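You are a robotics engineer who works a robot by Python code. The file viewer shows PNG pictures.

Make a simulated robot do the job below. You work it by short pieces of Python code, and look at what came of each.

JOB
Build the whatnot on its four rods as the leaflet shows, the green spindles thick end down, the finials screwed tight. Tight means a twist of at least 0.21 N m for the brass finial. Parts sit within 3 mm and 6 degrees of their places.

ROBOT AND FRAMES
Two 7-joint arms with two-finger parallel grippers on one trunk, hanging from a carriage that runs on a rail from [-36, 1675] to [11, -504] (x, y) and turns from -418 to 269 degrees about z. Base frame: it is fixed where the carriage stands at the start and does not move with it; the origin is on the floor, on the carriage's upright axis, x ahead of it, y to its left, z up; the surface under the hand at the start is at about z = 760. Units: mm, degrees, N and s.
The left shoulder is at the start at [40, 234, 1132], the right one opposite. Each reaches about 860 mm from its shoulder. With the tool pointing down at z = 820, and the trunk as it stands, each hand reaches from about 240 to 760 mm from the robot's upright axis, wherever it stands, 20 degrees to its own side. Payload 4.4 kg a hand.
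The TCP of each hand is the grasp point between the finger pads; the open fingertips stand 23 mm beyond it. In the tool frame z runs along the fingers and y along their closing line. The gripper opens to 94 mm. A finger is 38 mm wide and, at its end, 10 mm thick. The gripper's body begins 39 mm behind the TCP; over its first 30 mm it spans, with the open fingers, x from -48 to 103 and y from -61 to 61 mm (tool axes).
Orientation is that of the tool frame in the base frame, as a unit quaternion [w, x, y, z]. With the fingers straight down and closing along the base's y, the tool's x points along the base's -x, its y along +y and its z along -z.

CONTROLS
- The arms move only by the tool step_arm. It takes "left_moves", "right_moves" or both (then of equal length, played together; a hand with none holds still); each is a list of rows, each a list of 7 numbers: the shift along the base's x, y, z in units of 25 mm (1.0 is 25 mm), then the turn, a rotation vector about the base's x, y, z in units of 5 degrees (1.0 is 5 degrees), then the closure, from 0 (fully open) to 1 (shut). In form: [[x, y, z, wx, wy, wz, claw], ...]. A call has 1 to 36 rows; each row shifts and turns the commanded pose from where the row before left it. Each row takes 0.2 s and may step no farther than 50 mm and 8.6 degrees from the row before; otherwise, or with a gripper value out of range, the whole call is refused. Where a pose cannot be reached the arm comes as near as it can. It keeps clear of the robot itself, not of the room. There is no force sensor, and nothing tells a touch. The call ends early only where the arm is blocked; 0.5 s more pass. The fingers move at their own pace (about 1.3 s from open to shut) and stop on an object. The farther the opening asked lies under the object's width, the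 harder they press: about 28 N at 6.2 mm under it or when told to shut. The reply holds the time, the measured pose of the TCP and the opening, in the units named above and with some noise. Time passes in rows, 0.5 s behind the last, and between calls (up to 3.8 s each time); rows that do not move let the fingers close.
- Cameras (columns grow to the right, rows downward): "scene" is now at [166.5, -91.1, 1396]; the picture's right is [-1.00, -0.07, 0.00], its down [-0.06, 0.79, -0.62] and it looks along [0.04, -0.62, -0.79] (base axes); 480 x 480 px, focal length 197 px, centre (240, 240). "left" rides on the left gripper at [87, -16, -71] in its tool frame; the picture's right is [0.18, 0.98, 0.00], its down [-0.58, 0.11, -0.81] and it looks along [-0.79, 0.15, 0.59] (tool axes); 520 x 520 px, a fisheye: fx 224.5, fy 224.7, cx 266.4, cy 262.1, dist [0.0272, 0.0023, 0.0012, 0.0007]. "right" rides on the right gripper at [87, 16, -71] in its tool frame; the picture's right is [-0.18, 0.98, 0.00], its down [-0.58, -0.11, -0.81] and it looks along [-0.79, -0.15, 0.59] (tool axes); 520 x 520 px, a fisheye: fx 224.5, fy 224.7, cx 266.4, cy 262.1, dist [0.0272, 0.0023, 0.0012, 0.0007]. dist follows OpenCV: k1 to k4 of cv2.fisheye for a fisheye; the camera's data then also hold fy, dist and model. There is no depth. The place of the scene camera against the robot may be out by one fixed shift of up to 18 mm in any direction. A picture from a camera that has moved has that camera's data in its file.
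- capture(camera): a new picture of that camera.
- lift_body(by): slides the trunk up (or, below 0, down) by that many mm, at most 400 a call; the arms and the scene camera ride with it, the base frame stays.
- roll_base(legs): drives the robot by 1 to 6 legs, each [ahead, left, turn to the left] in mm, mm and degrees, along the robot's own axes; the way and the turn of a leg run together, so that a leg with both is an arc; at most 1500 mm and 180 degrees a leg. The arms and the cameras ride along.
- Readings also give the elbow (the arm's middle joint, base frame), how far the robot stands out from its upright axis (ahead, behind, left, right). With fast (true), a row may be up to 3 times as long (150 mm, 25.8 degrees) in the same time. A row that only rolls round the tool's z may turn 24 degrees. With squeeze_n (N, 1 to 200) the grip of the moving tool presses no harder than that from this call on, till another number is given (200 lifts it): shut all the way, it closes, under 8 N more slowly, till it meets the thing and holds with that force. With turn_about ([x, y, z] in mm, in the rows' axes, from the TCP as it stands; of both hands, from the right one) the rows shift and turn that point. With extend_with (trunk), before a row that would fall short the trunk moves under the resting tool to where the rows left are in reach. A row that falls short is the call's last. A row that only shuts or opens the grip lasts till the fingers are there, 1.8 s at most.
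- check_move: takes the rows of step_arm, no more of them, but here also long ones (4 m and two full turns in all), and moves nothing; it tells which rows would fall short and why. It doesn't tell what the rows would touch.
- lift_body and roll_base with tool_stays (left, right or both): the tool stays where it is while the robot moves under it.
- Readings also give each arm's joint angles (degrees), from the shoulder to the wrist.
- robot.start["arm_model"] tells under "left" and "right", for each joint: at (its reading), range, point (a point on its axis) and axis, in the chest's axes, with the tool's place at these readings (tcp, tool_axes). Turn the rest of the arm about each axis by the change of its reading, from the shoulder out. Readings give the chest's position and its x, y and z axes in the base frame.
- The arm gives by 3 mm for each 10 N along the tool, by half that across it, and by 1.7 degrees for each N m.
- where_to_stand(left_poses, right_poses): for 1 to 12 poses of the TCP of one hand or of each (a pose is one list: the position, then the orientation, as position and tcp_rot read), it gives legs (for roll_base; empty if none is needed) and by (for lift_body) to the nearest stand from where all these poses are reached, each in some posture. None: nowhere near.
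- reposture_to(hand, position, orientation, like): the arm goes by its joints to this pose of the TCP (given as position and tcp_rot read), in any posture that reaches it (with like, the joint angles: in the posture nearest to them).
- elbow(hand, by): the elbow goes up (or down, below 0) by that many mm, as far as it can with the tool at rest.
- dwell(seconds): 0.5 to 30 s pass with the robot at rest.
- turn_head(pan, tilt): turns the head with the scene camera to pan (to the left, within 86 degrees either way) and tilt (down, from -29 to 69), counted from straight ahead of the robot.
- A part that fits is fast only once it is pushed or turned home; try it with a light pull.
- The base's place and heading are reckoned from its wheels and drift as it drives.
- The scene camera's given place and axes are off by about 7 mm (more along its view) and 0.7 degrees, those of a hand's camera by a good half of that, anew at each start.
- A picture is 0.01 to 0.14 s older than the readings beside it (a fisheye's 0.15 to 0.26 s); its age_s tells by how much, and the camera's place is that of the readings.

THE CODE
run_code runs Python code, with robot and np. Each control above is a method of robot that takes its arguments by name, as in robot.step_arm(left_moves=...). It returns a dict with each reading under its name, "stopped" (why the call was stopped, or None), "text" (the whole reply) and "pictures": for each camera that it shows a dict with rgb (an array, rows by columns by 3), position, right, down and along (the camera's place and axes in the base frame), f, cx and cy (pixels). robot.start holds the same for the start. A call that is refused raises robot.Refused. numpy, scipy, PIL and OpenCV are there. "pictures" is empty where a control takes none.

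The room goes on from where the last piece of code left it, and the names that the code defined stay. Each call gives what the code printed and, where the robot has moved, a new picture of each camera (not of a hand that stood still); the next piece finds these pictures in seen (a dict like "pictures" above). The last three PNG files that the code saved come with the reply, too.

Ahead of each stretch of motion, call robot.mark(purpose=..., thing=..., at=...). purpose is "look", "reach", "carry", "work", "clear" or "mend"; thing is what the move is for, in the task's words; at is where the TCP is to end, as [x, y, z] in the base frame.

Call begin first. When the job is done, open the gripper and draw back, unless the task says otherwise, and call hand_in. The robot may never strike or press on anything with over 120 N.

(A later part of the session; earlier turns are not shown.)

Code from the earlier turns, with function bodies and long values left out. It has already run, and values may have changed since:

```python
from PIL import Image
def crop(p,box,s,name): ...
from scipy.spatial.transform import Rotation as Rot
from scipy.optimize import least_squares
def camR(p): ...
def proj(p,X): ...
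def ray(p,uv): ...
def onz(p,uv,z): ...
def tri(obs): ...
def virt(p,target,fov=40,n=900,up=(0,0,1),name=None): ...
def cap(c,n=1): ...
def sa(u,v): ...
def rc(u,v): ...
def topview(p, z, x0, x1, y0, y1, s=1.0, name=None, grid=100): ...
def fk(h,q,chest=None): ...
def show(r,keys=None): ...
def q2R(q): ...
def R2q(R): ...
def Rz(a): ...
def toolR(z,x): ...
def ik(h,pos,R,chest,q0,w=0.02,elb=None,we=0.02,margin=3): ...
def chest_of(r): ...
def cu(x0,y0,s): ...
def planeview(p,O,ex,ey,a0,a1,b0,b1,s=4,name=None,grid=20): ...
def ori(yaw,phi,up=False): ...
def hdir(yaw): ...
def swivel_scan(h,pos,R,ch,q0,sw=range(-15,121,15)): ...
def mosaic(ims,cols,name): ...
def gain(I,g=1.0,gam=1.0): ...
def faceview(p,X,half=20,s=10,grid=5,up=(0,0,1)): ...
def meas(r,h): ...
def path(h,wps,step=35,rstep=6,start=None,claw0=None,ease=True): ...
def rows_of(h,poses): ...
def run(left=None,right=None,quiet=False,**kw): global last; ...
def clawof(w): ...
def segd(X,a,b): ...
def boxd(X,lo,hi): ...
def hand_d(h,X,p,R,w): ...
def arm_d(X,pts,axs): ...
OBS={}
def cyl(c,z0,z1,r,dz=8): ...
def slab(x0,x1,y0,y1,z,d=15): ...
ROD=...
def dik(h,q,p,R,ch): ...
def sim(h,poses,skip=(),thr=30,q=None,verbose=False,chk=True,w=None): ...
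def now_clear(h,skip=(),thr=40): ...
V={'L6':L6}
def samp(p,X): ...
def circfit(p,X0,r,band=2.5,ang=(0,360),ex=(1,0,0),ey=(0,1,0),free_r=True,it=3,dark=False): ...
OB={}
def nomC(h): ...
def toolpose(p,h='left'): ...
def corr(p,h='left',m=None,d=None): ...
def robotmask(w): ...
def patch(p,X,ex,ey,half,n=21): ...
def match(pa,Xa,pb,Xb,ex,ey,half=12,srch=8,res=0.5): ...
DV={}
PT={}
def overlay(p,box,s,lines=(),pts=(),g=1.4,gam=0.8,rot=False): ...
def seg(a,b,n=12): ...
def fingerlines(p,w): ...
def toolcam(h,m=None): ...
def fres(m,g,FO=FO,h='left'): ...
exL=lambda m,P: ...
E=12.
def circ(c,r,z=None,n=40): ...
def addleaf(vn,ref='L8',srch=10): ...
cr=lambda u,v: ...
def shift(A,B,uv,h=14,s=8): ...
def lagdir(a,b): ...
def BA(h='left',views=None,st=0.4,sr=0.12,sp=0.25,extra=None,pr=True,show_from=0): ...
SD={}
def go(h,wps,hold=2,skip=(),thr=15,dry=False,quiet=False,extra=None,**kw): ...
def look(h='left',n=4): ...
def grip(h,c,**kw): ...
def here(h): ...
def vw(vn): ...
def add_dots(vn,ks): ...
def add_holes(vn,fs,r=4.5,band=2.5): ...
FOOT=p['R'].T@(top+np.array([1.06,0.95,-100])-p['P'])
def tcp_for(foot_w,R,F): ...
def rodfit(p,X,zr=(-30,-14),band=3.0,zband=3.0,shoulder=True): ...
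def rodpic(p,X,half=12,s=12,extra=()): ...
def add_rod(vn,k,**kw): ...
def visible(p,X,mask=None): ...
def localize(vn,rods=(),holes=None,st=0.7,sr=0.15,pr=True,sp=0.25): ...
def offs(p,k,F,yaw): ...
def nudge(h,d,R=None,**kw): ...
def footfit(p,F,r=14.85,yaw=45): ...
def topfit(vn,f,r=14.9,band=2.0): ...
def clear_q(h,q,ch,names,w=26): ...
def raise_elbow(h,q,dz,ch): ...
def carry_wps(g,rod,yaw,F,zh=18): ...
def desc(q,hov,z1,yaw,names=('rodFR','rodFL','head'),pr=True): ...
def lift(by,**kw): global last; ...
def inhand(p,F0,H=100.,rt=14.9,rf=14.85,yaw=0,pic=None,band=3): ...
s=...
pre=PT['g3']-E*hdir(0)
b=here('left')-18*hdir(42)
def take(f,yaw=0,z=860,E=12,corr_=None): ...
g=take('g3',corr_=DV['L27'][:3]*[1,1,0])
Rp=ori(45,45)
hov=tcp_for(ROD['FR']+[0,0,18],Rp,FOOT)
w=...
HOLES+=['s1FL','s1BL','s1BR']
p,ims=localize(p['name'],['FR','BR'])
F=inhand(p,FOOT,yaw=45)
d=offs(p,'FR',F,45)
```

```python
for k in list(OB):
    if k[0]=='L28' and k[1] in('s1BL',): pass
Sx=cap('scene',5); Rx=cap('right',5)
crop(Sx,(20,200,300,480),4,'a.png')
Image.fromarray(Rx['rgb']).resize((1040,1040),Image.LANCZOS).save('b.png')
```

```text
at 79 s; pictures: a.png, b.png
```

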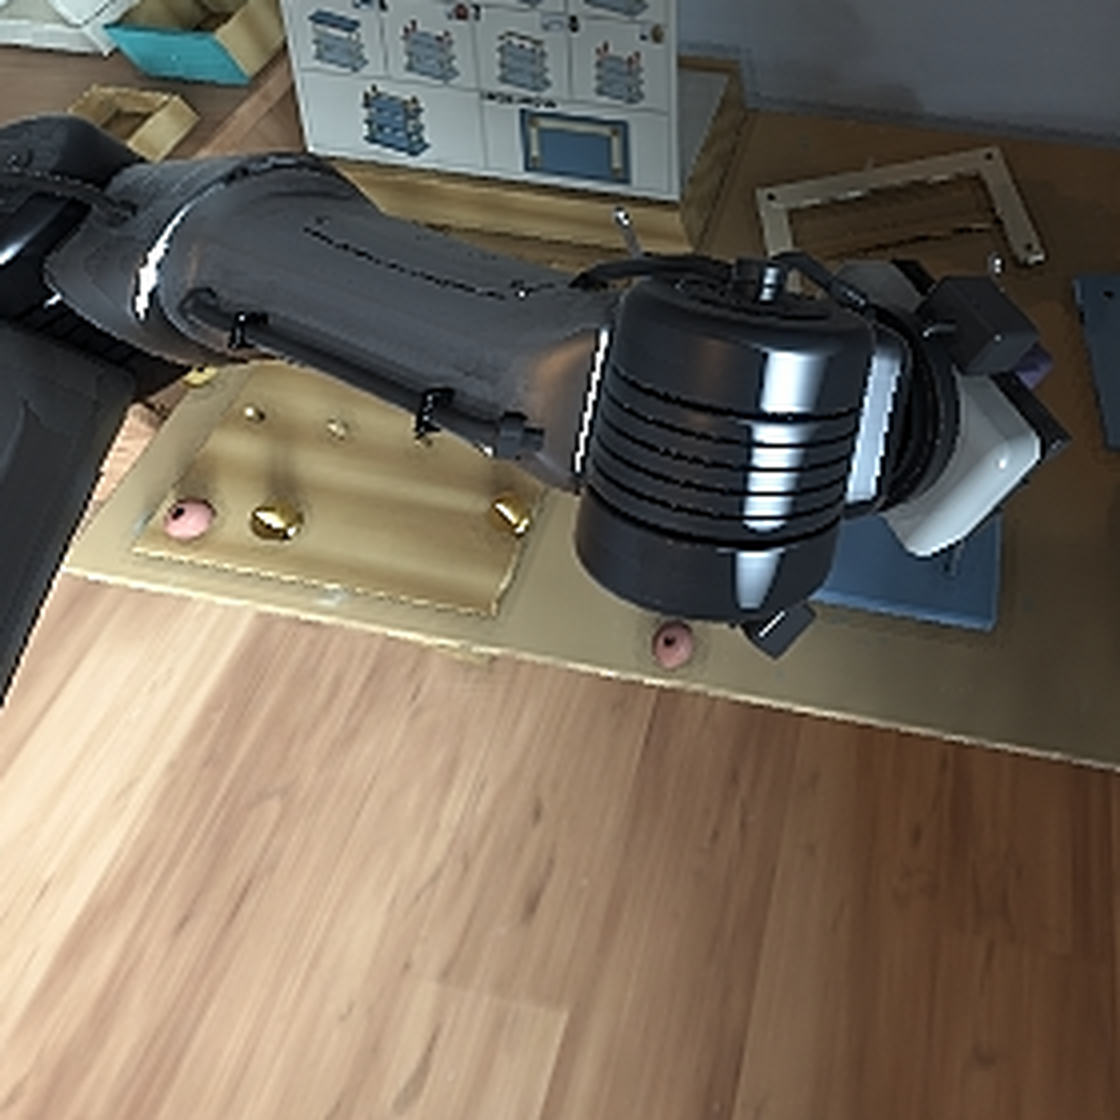

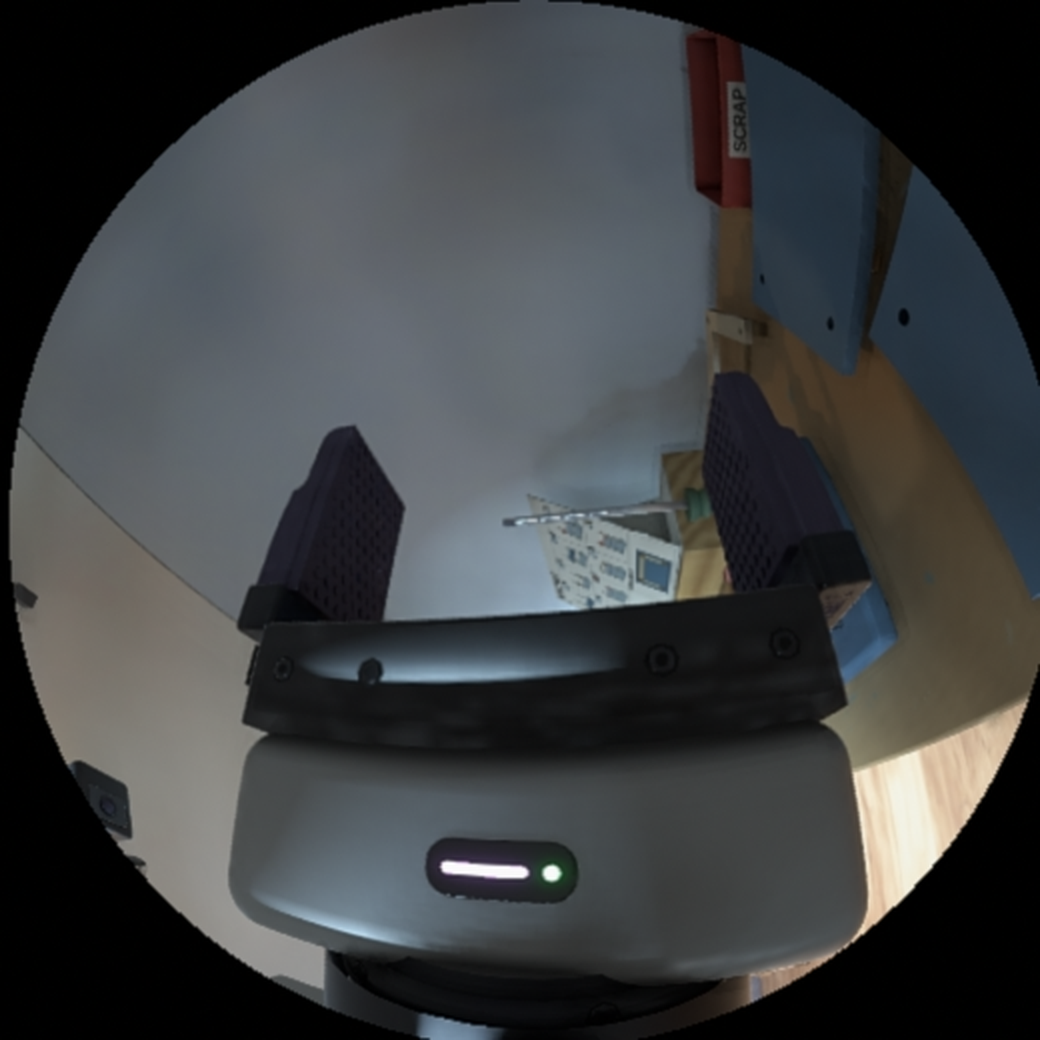

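```python
robot.mark(purpose='mend',thing='green spindle that slipped from the fingers',at=[545,-640,1040])
w=[([230,-560,1150],ori(28,52),clawof(40)),([400,-600,1125],ori(12,58),clawof(58)),([545,-640,1040],ori(0,62))]
go('left',w,dry=True,step=45)
r=go('left',w,step=45)
p=look()
overlay(p,(0,0,520,300),2.7,[circ(PT['g3'],15),circ(PT['g4'],15),circ(PT['w3'],4.5)],g=1.4,rot=True).save('a.png')
Sx=cap('scene',5); crop(Sx,(20,200,300,400),5,'b.png')
```

```text
rows 17 ik err 0.0 q end [ 73.  77. -77.  90.  79. -59.  16.] elbow [ 592. -242. 1206.] close: []
every row is in reach
left t 82.8 stop None pos [ 543.8 -639.3 1043.5] err [-0.1  1.   2.9] rot err [-0.15 -0.04 -0.16] w 57.7 q [69.1, 76.6, -72.3, 90.7, 77.6, -60.2, 16.1] elb [592.1, -240.2, 1202.3]
L29 P [ 544.07 -639.48 1044.06] P-cmd [0.17 0.82 3.46] rot [-0.11 -0.01  0.04]
at 83 s; pictures: scene, left, a.png, b.png
```

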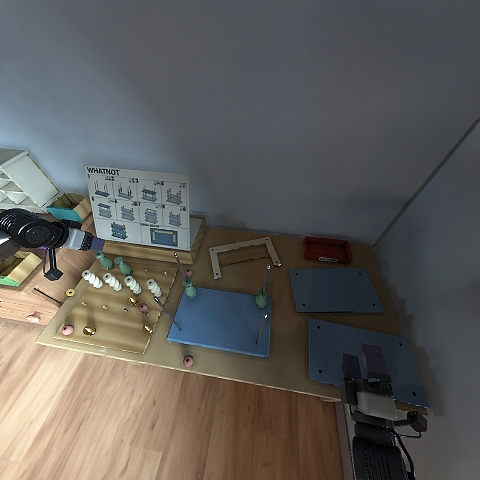

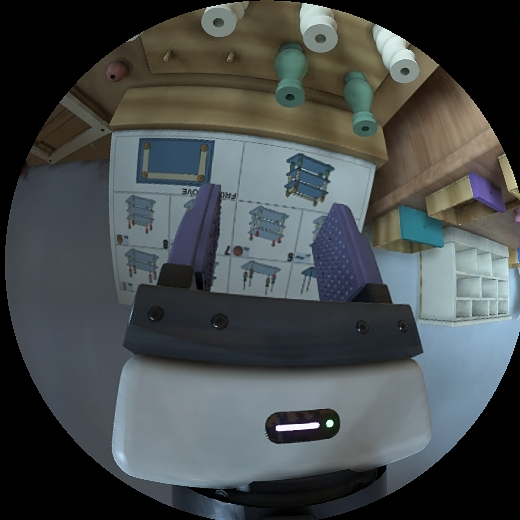

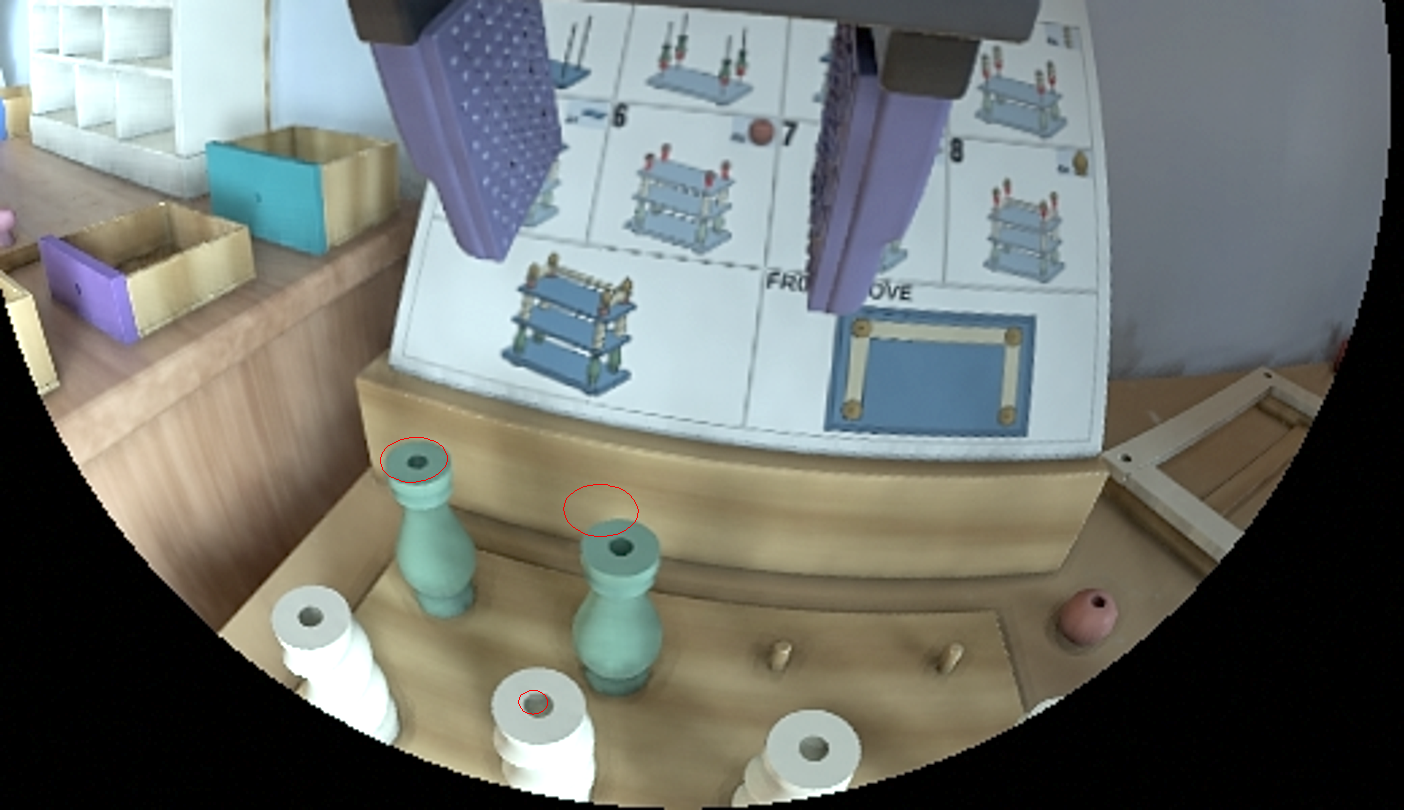

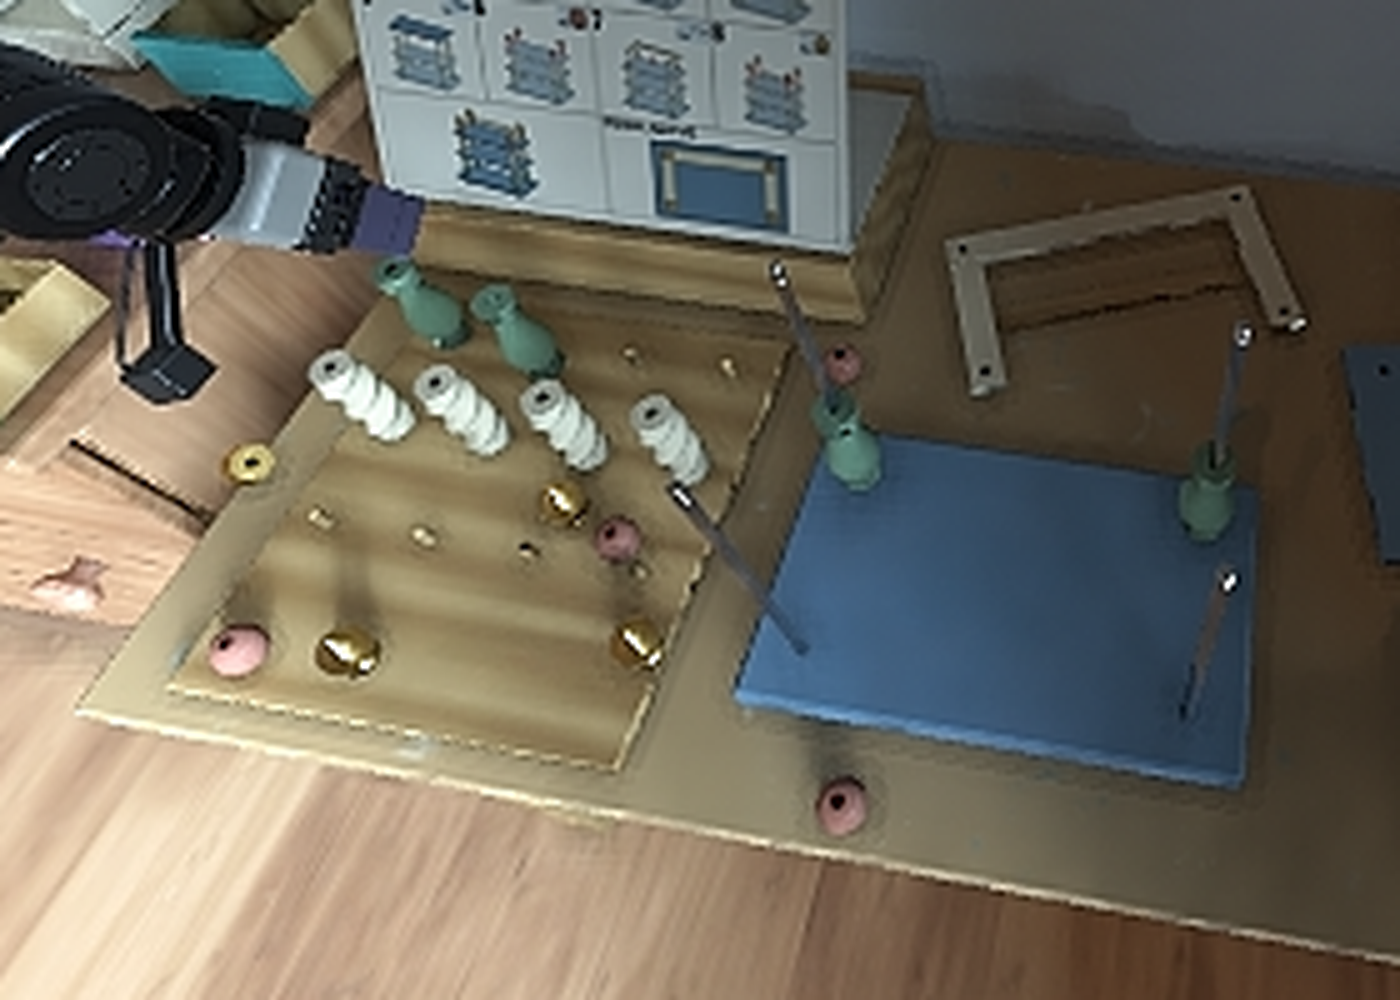

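```python
V['S30']=Sx
co=lambda u,v:[520-u/2.7-0.5,300-v/2.7-0.5]
add_holes('L29',['g4','w3','w2','rh2'],r=4.6,band=3); add_dots('L29',[0,1,2])
p=vw('L29'); X,rr,e=circfit(p,onz(p,co(310,616),860),4.6,band=2,dark=True); OB[('L29','w4')]=proj(p,X); print(X)
OB.pop(('L6','w4')); OB.pop(('L7','w4'))
BA(extra=exL,st=0.7,sr=0.15,show_from=15); print(PT['w4'],PT['w3'],PT['w2'],PT['g4'])
# calibrate scene view against the map
cs=cu(20,200,5)
sp={'g4':(393,269),'w4':(333,367),'w3':(436,381),'w2':(543,399),'w1':(651,413),'rh1':(986,371),'rh2':(963,249),'rh3':(1285,311),'rh4':(1236,197),'s2BL':(1384,370),'rodBL':(777,266),'rodFL':(675,488),'rodBR':(1243,328),'rodFR':(1229,574),'bB':(843,352)}
def adj(p,d):
    q=dict(p); R=Rot.from_rotvec(np.radians(d[3:])).as_matrix(); q['position']=p['position']+d[:3]
    for k in ('right','down','along'): q[k]=R@p[k]
    return q
Xs=np.array([PT[k] for k in sp]); U=np.array([cs(*v) for v in sp.values()])
s=least_squares(lambda d:np.r_[(proj(adj(Sx,d),Xs)-U).ravel()/0.4,d[:3]/12,d[3:]/0.8],np.zeros(6),loss='soft_l1'); SC=s.x; print(SC,(proj(adj(Sx,SC),Xs)-U).round(1).tolist())
Sc=adj(Sx,SC); p=vw('L29')
T3,e=tri([(p,co(620,547)),(Sc,cs(493,299))]); print(T3,e)
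# peg length from the empty peg of g2
pg=vw('L27'); print('peg top',tri([(pg,cr(1119,869)),(p,co(784,648))]),'peg foot',tri([(pg,cr(1086,944)),(p,co(777,668))]))
overlay(p,(250,25,400,150),8,[circ(T3,15),seg(T3,np.r_[PT['g3'][:2],770]),circ(PT['g3'],15,770)],g=1.4,rot=True).save('a.png')
```

```text
L29 g4 [-2.65  1.08  0.  ] 4.51 0.14
L29 w3 [-2.02  0.58  0.  ] 4.65 0.09
L29 w2 [-1.94  0.94  0.  ] 4.64 0.08
L29 rh2 [-0.78  2.33  0.  ] 4.33 0.24
L29 0 [-1.28  0.53 -0.94] 5.34 0.4
L29 1 [-2.11  0.57 -1.  ] 5.46 0.35
L29 2 [-1.61  0.59 -1.04] 5.8 0.41
[ 653.8 -622.7  860. ]
mount [-5.14 -3.25  2.48 -0.47  0.07 -0.07] +- [0.21 0.18 0.19 0.08 0.1  0.07]
L28 6 [-0.36 -0.01  1.11 -0.1  -0.1   0.12] rms 0.1 []
L29 8 [ 1.01 -0.05  0.57 -0.1  -0.02  0.08] rms 0.09 []
[ 654.62 -622.5   861.24] [ 569.89 -624.66  860.54] [ 484.67 -626.87  860.24] [ 656.76 -707.89  870.68]
[  4.28 -15.25   9.08   0.42   0.11   0.3 ] [[-0.2, -0.1], [-0.4, 0.0], [0.0, 0.3], [0.1, -0.3], [0.6, -0.0], [0.4, -0.1], [0.5, -0.1], [-0.2, -0.2], [0.2, 0.3], [0.1, 0.1], [-0.1, 0.3], [-0.1, -0.1], [0.2, 0.1], [-0.3, -0.3], [-0.3, 0.3]]
[ 561.76 -695.02  869.5 ] [array([0.1, 0.4]), array([0. , 0.1])]
peg top (array([ 486.64, -710.29,  791.55]), [array([-0.8, -0.7]), array([0.3, 0.4])]) peg foot (array([ 486.19, -711.9 ,  768.93]), [array([-0.7, -0.7]), array([0.3, 0.5])])
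at 83 s; pictures: a.png
```

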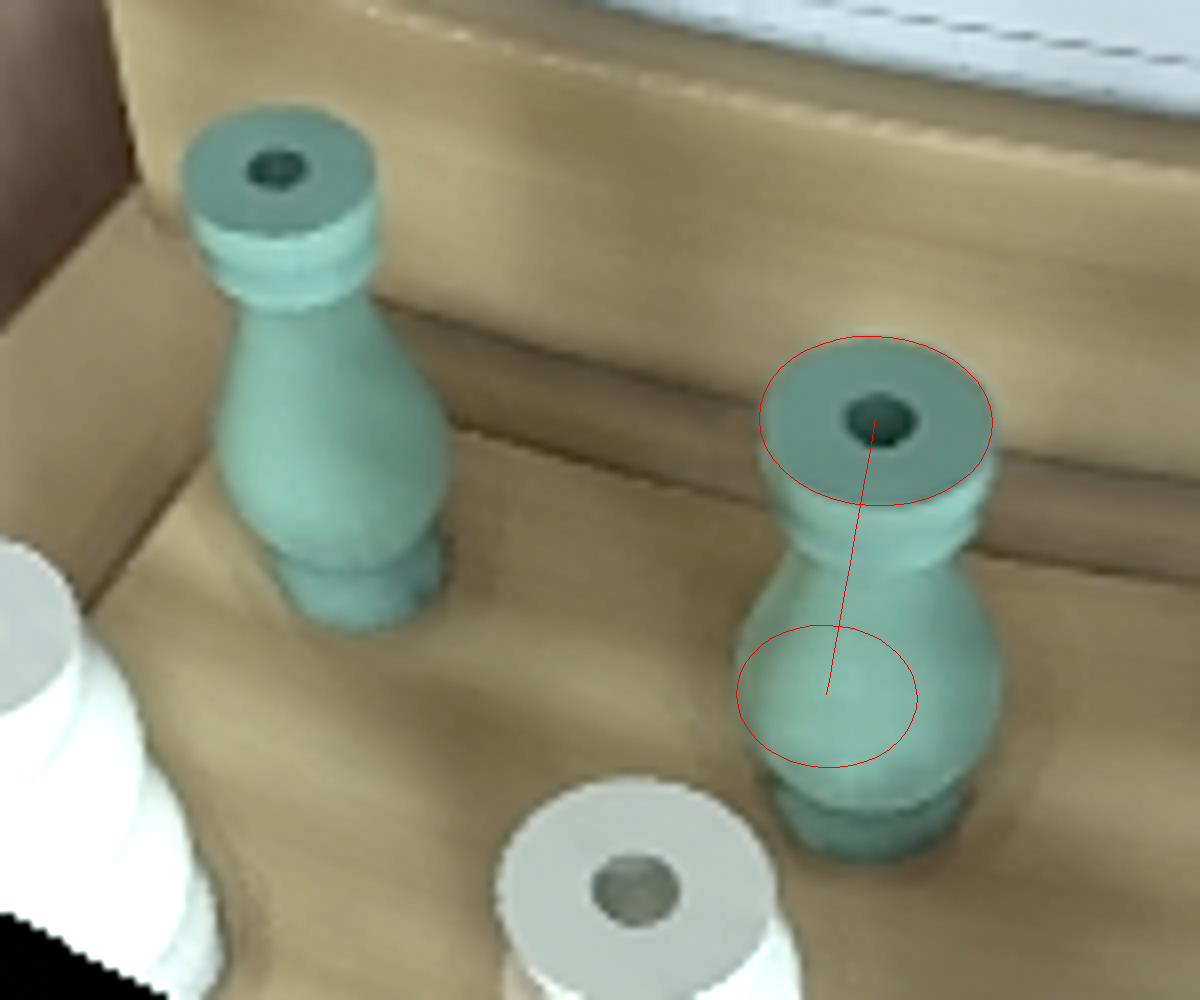

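```python
p=vw('L29'); X,rr,e=circfit(p,np.r_[T3[:2],870.6],14.8,band=2); print(X,rr,e)
PT['g3b']=X; OB[('L29','g3b')]=proj(p,X)
Xf,rr,e=circfit(p,np.r_[X[:2],770.3],14.85,band=3,ang=(45,135),free_r=False); print('foot',Xf,e)
OBS['g3b']=cyl(X,770,871,16)
for i in range(1,5): OBS['w%d'%i]=cyl(PT['w%d'%i],770,861,16)
pre=X-E*hdir(0); pre[2]=908
go('left',[(pre+[0,8,25],ori(0,45)),(pre,None,None,20),(pre-[0,0,49],None)],dry=True)
r=go('left',[(pre+[0,8,25],ori(0,45)),(pre,None,None,20)])
p=look()
topfit(p['name'],'g3b'); topfit(p['name'],'g4'); add_holes(p['name'],['w3'],r=4.5,band=1.5); add_dots(p['name'],[0,1,2])
BA(extra=exL,st=0.7,sr=0.15,show_from=17); print(PT['g3b'],SD['g3b'])
overlay(p,(100,0,480,300),3.5,[circ(PT['g3b'],15),circ(PT['g4'],15),circ(PT['w3'],4.5)],g=1.5,rot=True).save('a.png')
```

```text
[ 561.06 -693.86  870.6 ] 14.959611740701403 0.2337419826288434
foot [ 559.8  -693.59  770.3 ] 0.499582184565925
rows 9 ik err 0.0 q end [ 52.  65. -78.  71.  68. -19.  18.] elbow [ 561. -278. 1126.] close: [((7.1, 6), ('body', 'w3')), ((7.9, 6), ('body', 'w2')), ((11.9, 8), ('finger', 'g3b')), ((14.9, 8), ('finger', 'w3')), ((23.7, 8), ('finger', 'w2')), ((24.0, 6), ('body', 'w4')), ((27.9, 8), ('body', 'g3b'))]
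every row is in reach
left t 84.5 stop None pos [ 559.2 -682.   908.3] err [-0.76  0.16 -0.3 ] rot err [-0.15 -0.29 -0.06] w 57.7 q [57.5, 69.3, -80.1, 77.1, 67.3, -23.5, 20.6] elb [573.7, -267.7, 1150.8]
L30 P [ 561.31 -682.87  910.14] P-cmd [ 1.34 -0.71  1.54] rot [-0.23 -0.25  0.03]
L30 g3b [ 0.75 -1.28  0.  ] 15.09 0.41
L30 g4 [ 0.99 -1.28  0.  ] 15.12 0.52
L30 w3 [ 0.83 -1.18  0.  ] 4.64 0.16
L30 0 [ 1.09 -0.14  0.25] 5.59 0.41
L30 1 [ 0.07 -0.49  0.87] 6.03 0.19
L30 2 [ 0.88 -0.09  0.15] 5.68 0.38
mount [-5.13 -3.23  2.48 -0.48  0.07 -0.06] +- [0.21 0.18 0.19 0.08 0.1  0.07]
L30 6 [-0.48  0.54 -0.2   0.   -0.03  0.02] rms 0.15 []
[ 561.26 -694.06  870.53] [0.43 0.73 0.46]
at 85 s; pictures: scene, left, a.png
```

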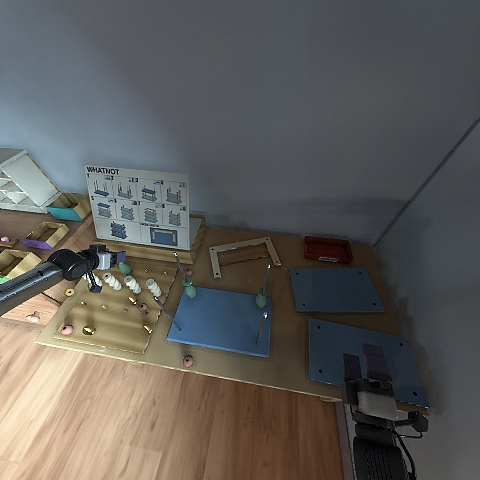

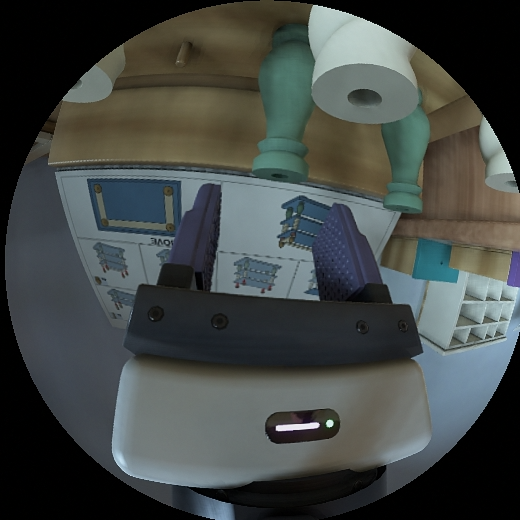

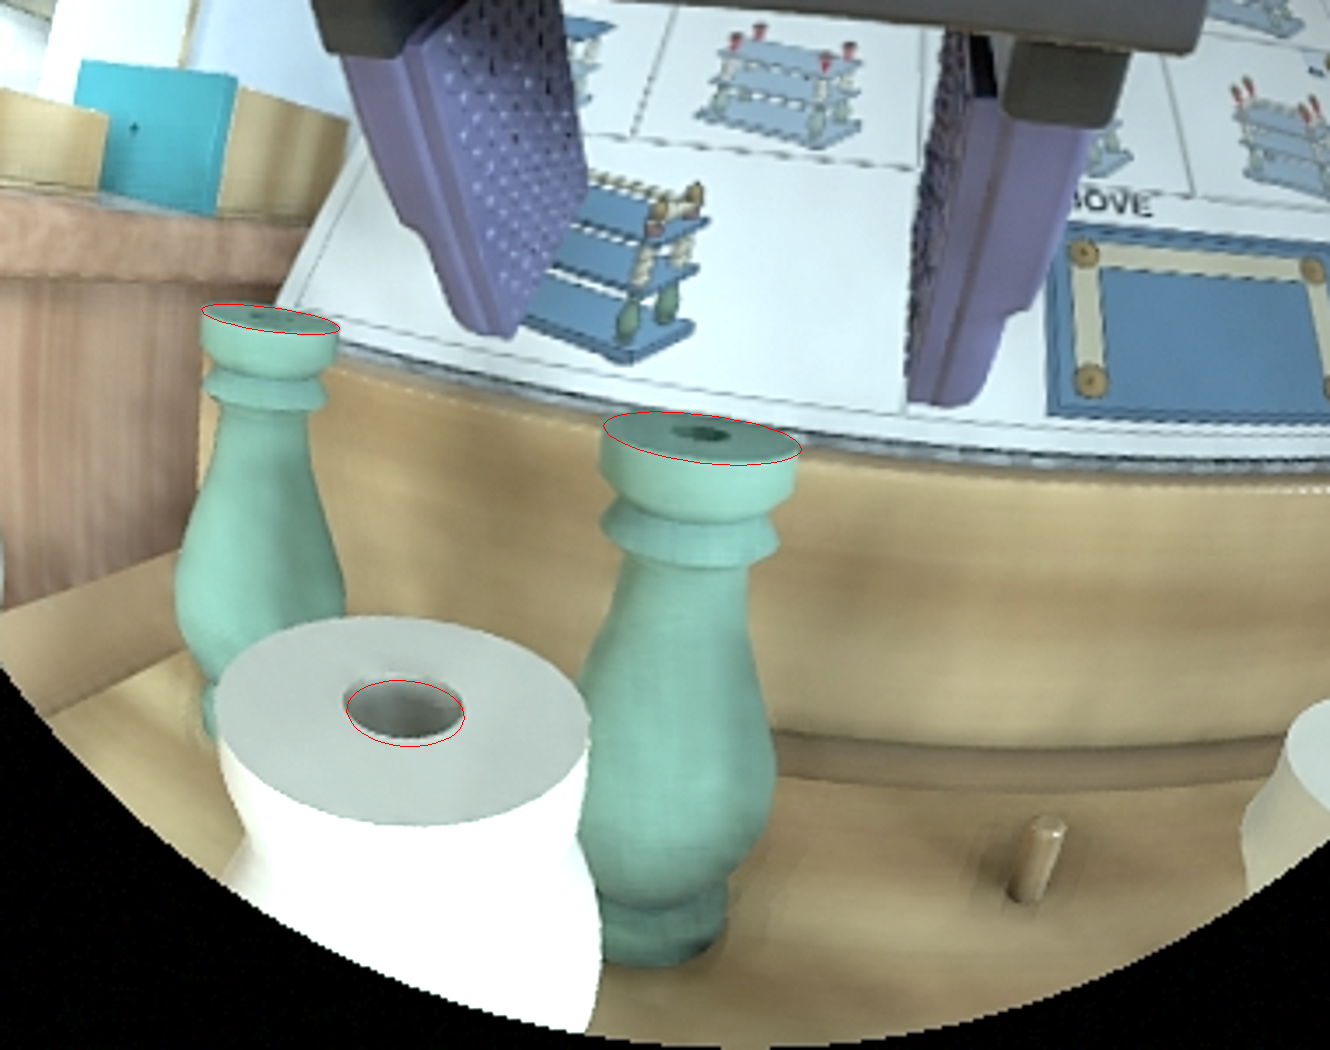

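```python
g=take('g3b',z=859.3,corr_=DV['L30'][:3]*[1,1,0])
r=go('left',[(g+[0,0,20],None,None,12),(g+[0,0,75],None,None,20)])
p=look(); F=inhand(p,FOOT,pic='a.png'); print(F,FOOT)
```

```text
left t 85.8 stop None pos [ 561.1 -682.8  860.3] err [0.46 0.11 0.4 ] rot err [-0.08 -0.3   0.12] w 57.7 q [53.5, 65.4, -80.6, 71.2, 67.4, -18.3, 19.5] elb [562.5, -278.6, 1129.5]
left t 86.9 stop None pos [ 561.2 -682.6  860.2] err [0.56 0.31 0.3 ] rot err [-0.15 -0.29 -0.06] w 24.4 q [53.5, 65.4, -80.6, 71.2, 67.5, -18.2, 19.5] elb [562.5, -278.6, 1129.5]
left t 88.6 stop None pos [ 560.7 -680.4  934.2] err [ 0.06  2.51 -0.7 ] rot err [-0.08 -0.36 -0.03] w 24.4 q [60.4, 71.5, -80.6, 80.2, 68.0, -26.2, 20.9] elb [578.4, -259.5, 1162.9]
L31 P [ 562.   -681.58  936.04] P-cmd [1.36 1.33 1.14] rot [-0.17 -0.34  0.04]
dz -0.95 foot shift [ 0.02 -0.21  0.  ] r free 14.46 0.15 0.09
[56.37  0.44 70.94] [55.85  0.43 70.12]
at 89 s; pictures: scene, left, a.png
```

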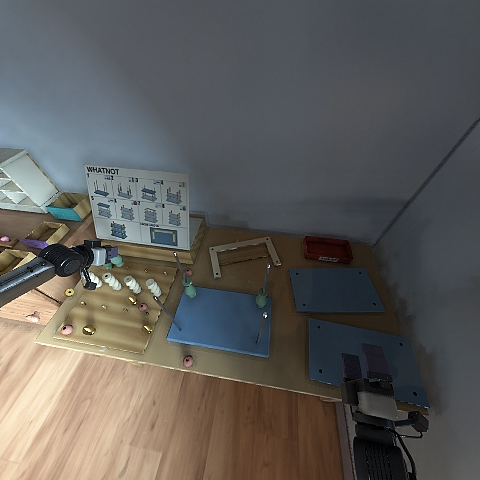

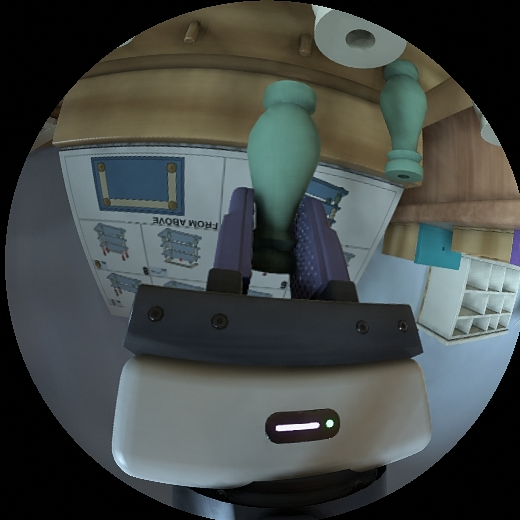

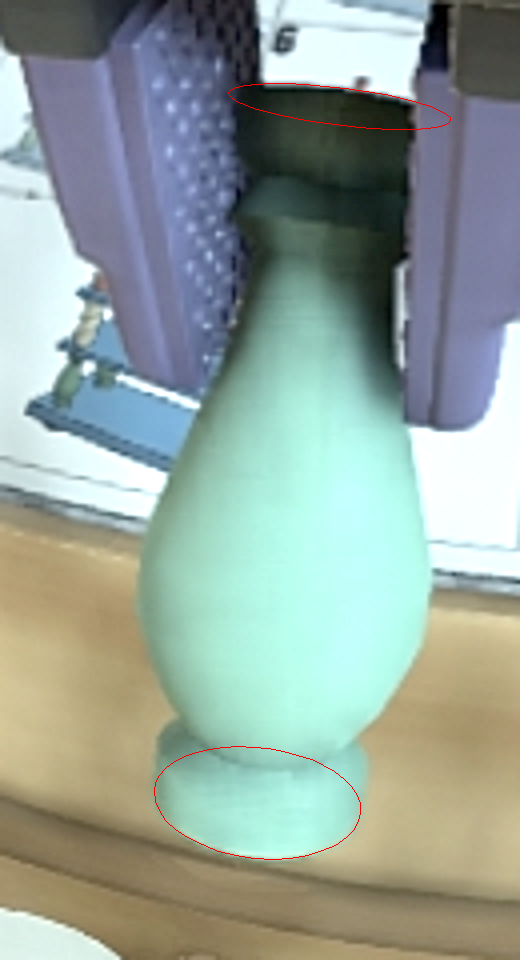

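```python
robot.mark(purpose='carry',thing='green spindle',at=[-3,-506,889])
for k in ROD: ROD[k]=PT['rod'+k].copy()
Rp=ori(45,45); hov=tcp_for(ROD['FR']+[0,0,18],Rp,F)
w=[(g+[0,0,115],None,None,25),(g+[-50,30,220],ori(5,45)),([370,-590,1180],ori(20,45)),([230,-545,1185],ori(35,45)),(hov+[30,0,8],Rp),(hov+[0,0,6],Rp,None,15),(hov,Rp,None,8)]
r=go('left',w,step=32)
p=look()
p,ims=localize(p['name'],['FR','BR']); F=inhand(p,F,yaw=45); d=offs(p,'FR',F,45); mosaic(ims,3,'a.png')
BA(extra=exL,st=0.7,sr=0.15,show_from=18)
for k in ROD: ROD[k]=PT['rod'+k].copy(); print(k,ROD[k],SD['rod'+k])
p=vw(p['name']); d=offs(p,'FR',F,45)
```

```text
left t 94.3 stop None pos [  -2.2 -505.4 1173. ] err [1.23 0.22 0.79] rot err [-0.28 -0.2  -0.06] w 24.4 q [86.2, 30.1, -74.7, 132.6, 58.5, -77.5, 58.1] elb [392.8, -465.5, 1217.5]
L32 P [  -1.55 -505.78 1174.65] P-cmd [ 1.88 -0.17  2.44] rot [-0.33 -0.07  0.03]
L32 d [ 0.33  0.34 -0.99  0.05 -0.02  0.04] {'s2BL': [0.1, 0.1], 's2FL': [-0.1, -0.0], 's1BL': [0.0, -0.0], 'rodFR': [-0.0, -0.0], 'rodBR': [0.0, -0.1]}
dz 0.1 foot shift [0.14 0.06 0.  ] r free 15.05 0.08 0.1
foot-rod [ 1.41 -0.52 20.18] depth -0.63 side -1.36
mount [-5.14 -3.25  2.46 -0.47  0.08 -0.07] +- [0.21 0.17 0.19 0.08 0.1  0.07]
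L32 5 [ 0.26  0.26 -0.78  0.05 -0.01  0.03] rms 0.05 []
FR [  -9.4  -512.98 1063.79] [0.51 0.52 0.54]
BR [  -6.24 -642.75 1064.28] [0.45 0.62 0.45]
FL [ 253.13 -507.64 1064.  ] [1.55 0.56 1.12]
BL [ 253.67 -637.52 1064.66] [0.38 0.5  0.43]
foot-rod [ 1.43 -0.54 20.19] depth -0.63 side -1.39
at 94 s; pictures: scene, left, a.png
```

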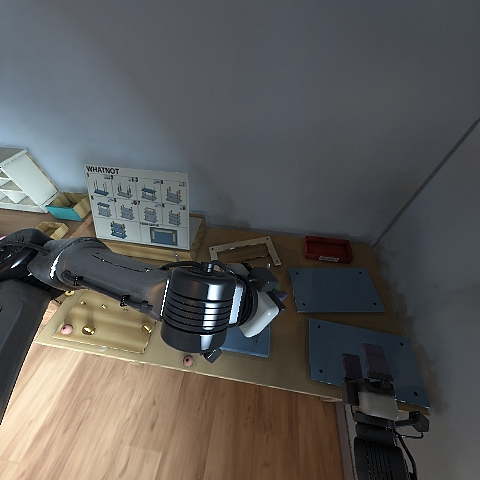

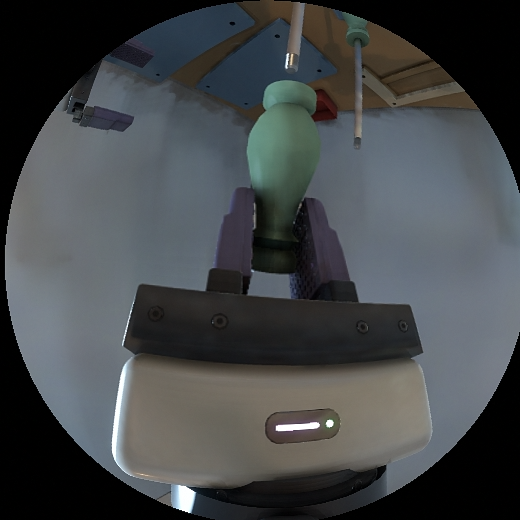

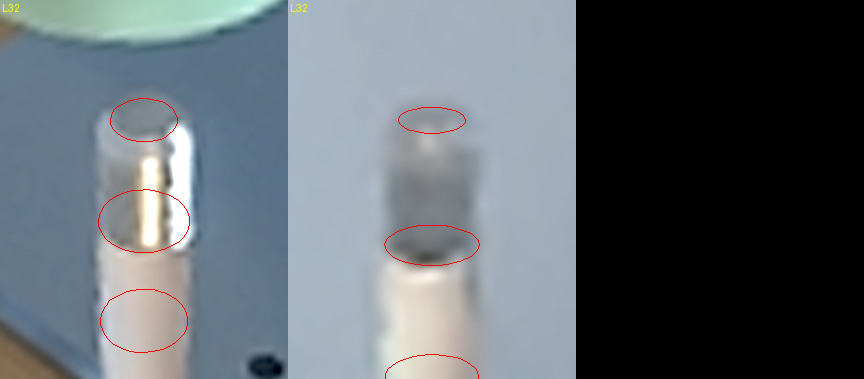

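```python
def thread(k,F,yaw,d,rods,rf=14.85,depth=9):
    nudge('left',[-d[0],-d[1],7-d[2]],step=8)
    p=look(); p,ims=localize(p['name'],rods); d=offs(p,k,F,yaw)
    if np.hypot(*d[:2])>1.6: print('not aligned'); return None
    nudge('left',[-0.7*d[0],-0.7*d[1],-depth-d[2]],step=6,hold=1)
    p=look(); s,rr,e=footfit(p,F,r=rf,yaw=yaw); d=offs(p,k,F,yaw)
    if np.linalg.norm(s)<1.5 and d[2]<-depth+3: return d
    print('not on'); return None
d=thread('FR',F,45,d,['FR','BR'])
if d is not None:
    r=nudge('left',[0,0,-90],step=22,hold=0)
    go('left',[(here('left')+[0,0,-165],None)],dry=True,skip=['rodFR'],thr=45)
```

```text
left t 95.4 stop None pos [  -5.3 -505.4 1160.2] err [-0.44 -0.32  1.18] rot err [-0.28 -0.2  -0.06] w 24.4 q [85.1, 30.0, -76.6, 132.9, 56.0, -76.6, 58.9] elb [396.0, -464.9, 1210.8]
L33 P [  -3.72 -504.83 1160.25] P-cmd [1.14 0.25 1.23] rot [-0.42 -0.02 -0.09]
L33 d [ 0.11  0.25  0.41 -0.02 -0.01  0.08] {'rh4': [-0.1, -0.0], 's2BL': [0.1, -0.1], 's2FL': [0.2, -0.1], 's1BL': [-0.1, 0.1], 'rodFR': [-0.1, -0.0], 'rodBR': [0.1, 0.1]}
foot-rod [-1.    0.18  7.  ] depth 0.58 side 0.83
left t 96.5 stop None pos [  -4.1 -504.1 1143. ] err [ 0.06  1.1  -0.02] rot err [-0.28 -0.2  -0.06] w 24.4 q [83.2, 30.4, -77.8, 133.3, 53.4, -76.0, 58.9] elb [396.0, -462.6, 1199.0]
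L34 P [  -3.11 -504.67 1143.64] P-cmd [1.05 0.53 0.62] rot [-0.27 -0.01 -0.07]
foot moved in hand [-0.05 -0.01  0.  ] 14.91 0.16
foot-rod [ -0.54   0.35 -10.04] depth 0.13 side 0.63
left t 98.1 stop None pos [  -2.6 -505.1 1053.1] err [1.56 0.1  0.08] rot err [-0.27 -0.08 -0.21] w 24.4 q [73.1, 31.4, -85.2, 132.2, 38.6, -71.1, 58.9] elb [402.1, -449.1, 1137.3]
rows 8 ik err 0.0 q end [ 56.  31. -94. 120.  17. -57.  59.] elbow [ 401. -406. 1044.] close: [((25.3, 2), ('fore', 'rodFL')), ((27.9, 2), ('fore2', 'rodFL'))]
every row is in reach
at 98 s; pictures: scene, left
```

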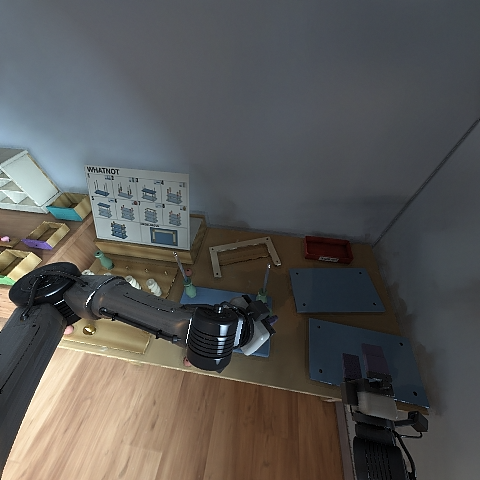

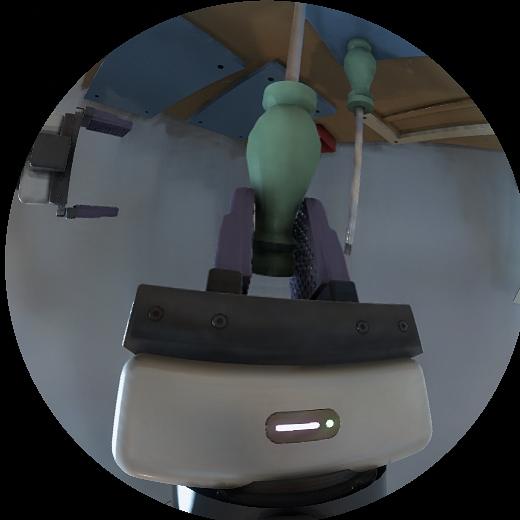

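```python
r=nudge('left',[0,0,800.7-(ROD['FR'][2]+d[2]-90)],step=22,hold=0)
robot.mark(purpose='clear',thing='green spindle',at=[15,-485,1110])
r=grip('left',clawof(58))
OBS['gFR']=cyl(ROD['FR'],800,900,17)
y4=-8
pre=PT['g4']-E*hdir(y4); pre[2]=908
b=here('left')-22*hdir(45)
w=[(b+[0,0,25],None),(np.r_[b[:2],1105],None),([70,-500,1135],ori(42,45)),([330,-560,1125],ori(20,45)),(pre+[-20,20,50],ori(y4,45)),(pre,None,None,20)]
go('left',w+[(pre-[0,0,49],None)],dry=True,step=40)
r=go('left',w[:2],hold=0,step=40)
robot.mark(purpose='reach',thing='green spindle',at=[655,-696,860])
r=go('left',w[2:],step=45)
p=look()
topfit(p['name'],'g4'); add_holes(p['name'],['w4'],r=4.5,band=1.5); add_dots(p['name'],[2])
p,_=localize(p['name'],holes=[])
overlay(p,(100,0,480,300),3.5,[circ(PT['g4'],15),circ(PT['w4'],4.5)],g=1.5,rot=True).save('a.png')
```

```text
left t 100.2 stop None pos [  -3.8 -504.6  891.1] err [0.36 0.6  1.13] rot err [-0.27  0.03 -0.13] w 24.4 q [56.5, 31.4, -94.3, 120.1, 16.8, -57.6, 58.5] elb [402.1, -407.4, 1046.3]
left t 101.1 stop None pos [  -4.3 -504.8  890.3] err [-0.14  0.4   0.33] rot err [-0.27  0.03 -0.13] w 58.4 q [56.4, 31.4, -94.3, 120.0, 16.8, -57.6, 58.5] elb [402.1, -407.4, 1046.3]
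rows 31 ik err 0.0 q end [ 55.  61. -80.  50. 100. -19. -12.] elbow [ 545. -304. 1118.] close: [((10.2, 0), ('finger', 'gFR')), ((11.0, 30), ('finger', 'g4')), ((12.5, 28), ('body', 'w4')), ((20.6, 30), ('cam', 'w4')), ((22.2, 28), ('bracket', 'w4')), ((22.3, 0), ('box', 'rodFR')), ((22.3, 30), ('body', 'w3')), ((23.0, 0), ('finger', 'rodFR')), ((24.7, 28), ('finger', 'w4')), ((27.3, 0), ('body', 'rodFR')), ((28.9, 28), ('body', 'g4'))]
every row is in reach
left t 102.9 stop None pos [  11.5 -487.8 1105.6] err [0.1  1.85 0.  ] rot err [-0.17 -0.04 -0.25] w 58.4 q [78.5, 33.4, -80.8, 137.6, 46.8, -75.2, 60.4] elb [413.3, -449.3, 1172.5]
left t 107.5 stop None pos [ 654.1 -694.9  907.4] err [ 0.01  1.56 -1.2 ] rot err [ 0.08  0.03 -0.11] w 58.4 q [60.0, 65.7, -81.1, 57.6, 90.7, -22.8, -1.2] elb [563.6, -289.7, 1145.6]
L35 P [ 655.36 -695.61  907.78] P-cmd [ 1.27  0.85 -0.82] rot [-0.1   0.05  0.14]
L35 g4 [0.12 1.25 0.  ] 14.5 0.38
L35 w4 [0.25 0.76 0.  ] 4.39 0.18
L35 2 [ 0.54  0.22 -0.39] 5.6 0.37
L35 d [-0.36 -0.65  0.14 -0.05  0.04 -0.06] {'g4': [0.2, 0.0], 'w4': [-0.1, 0.0], 'dot2': [-0.2, -0.0]}
at 108 s; pictures: scene, left, a.png
```

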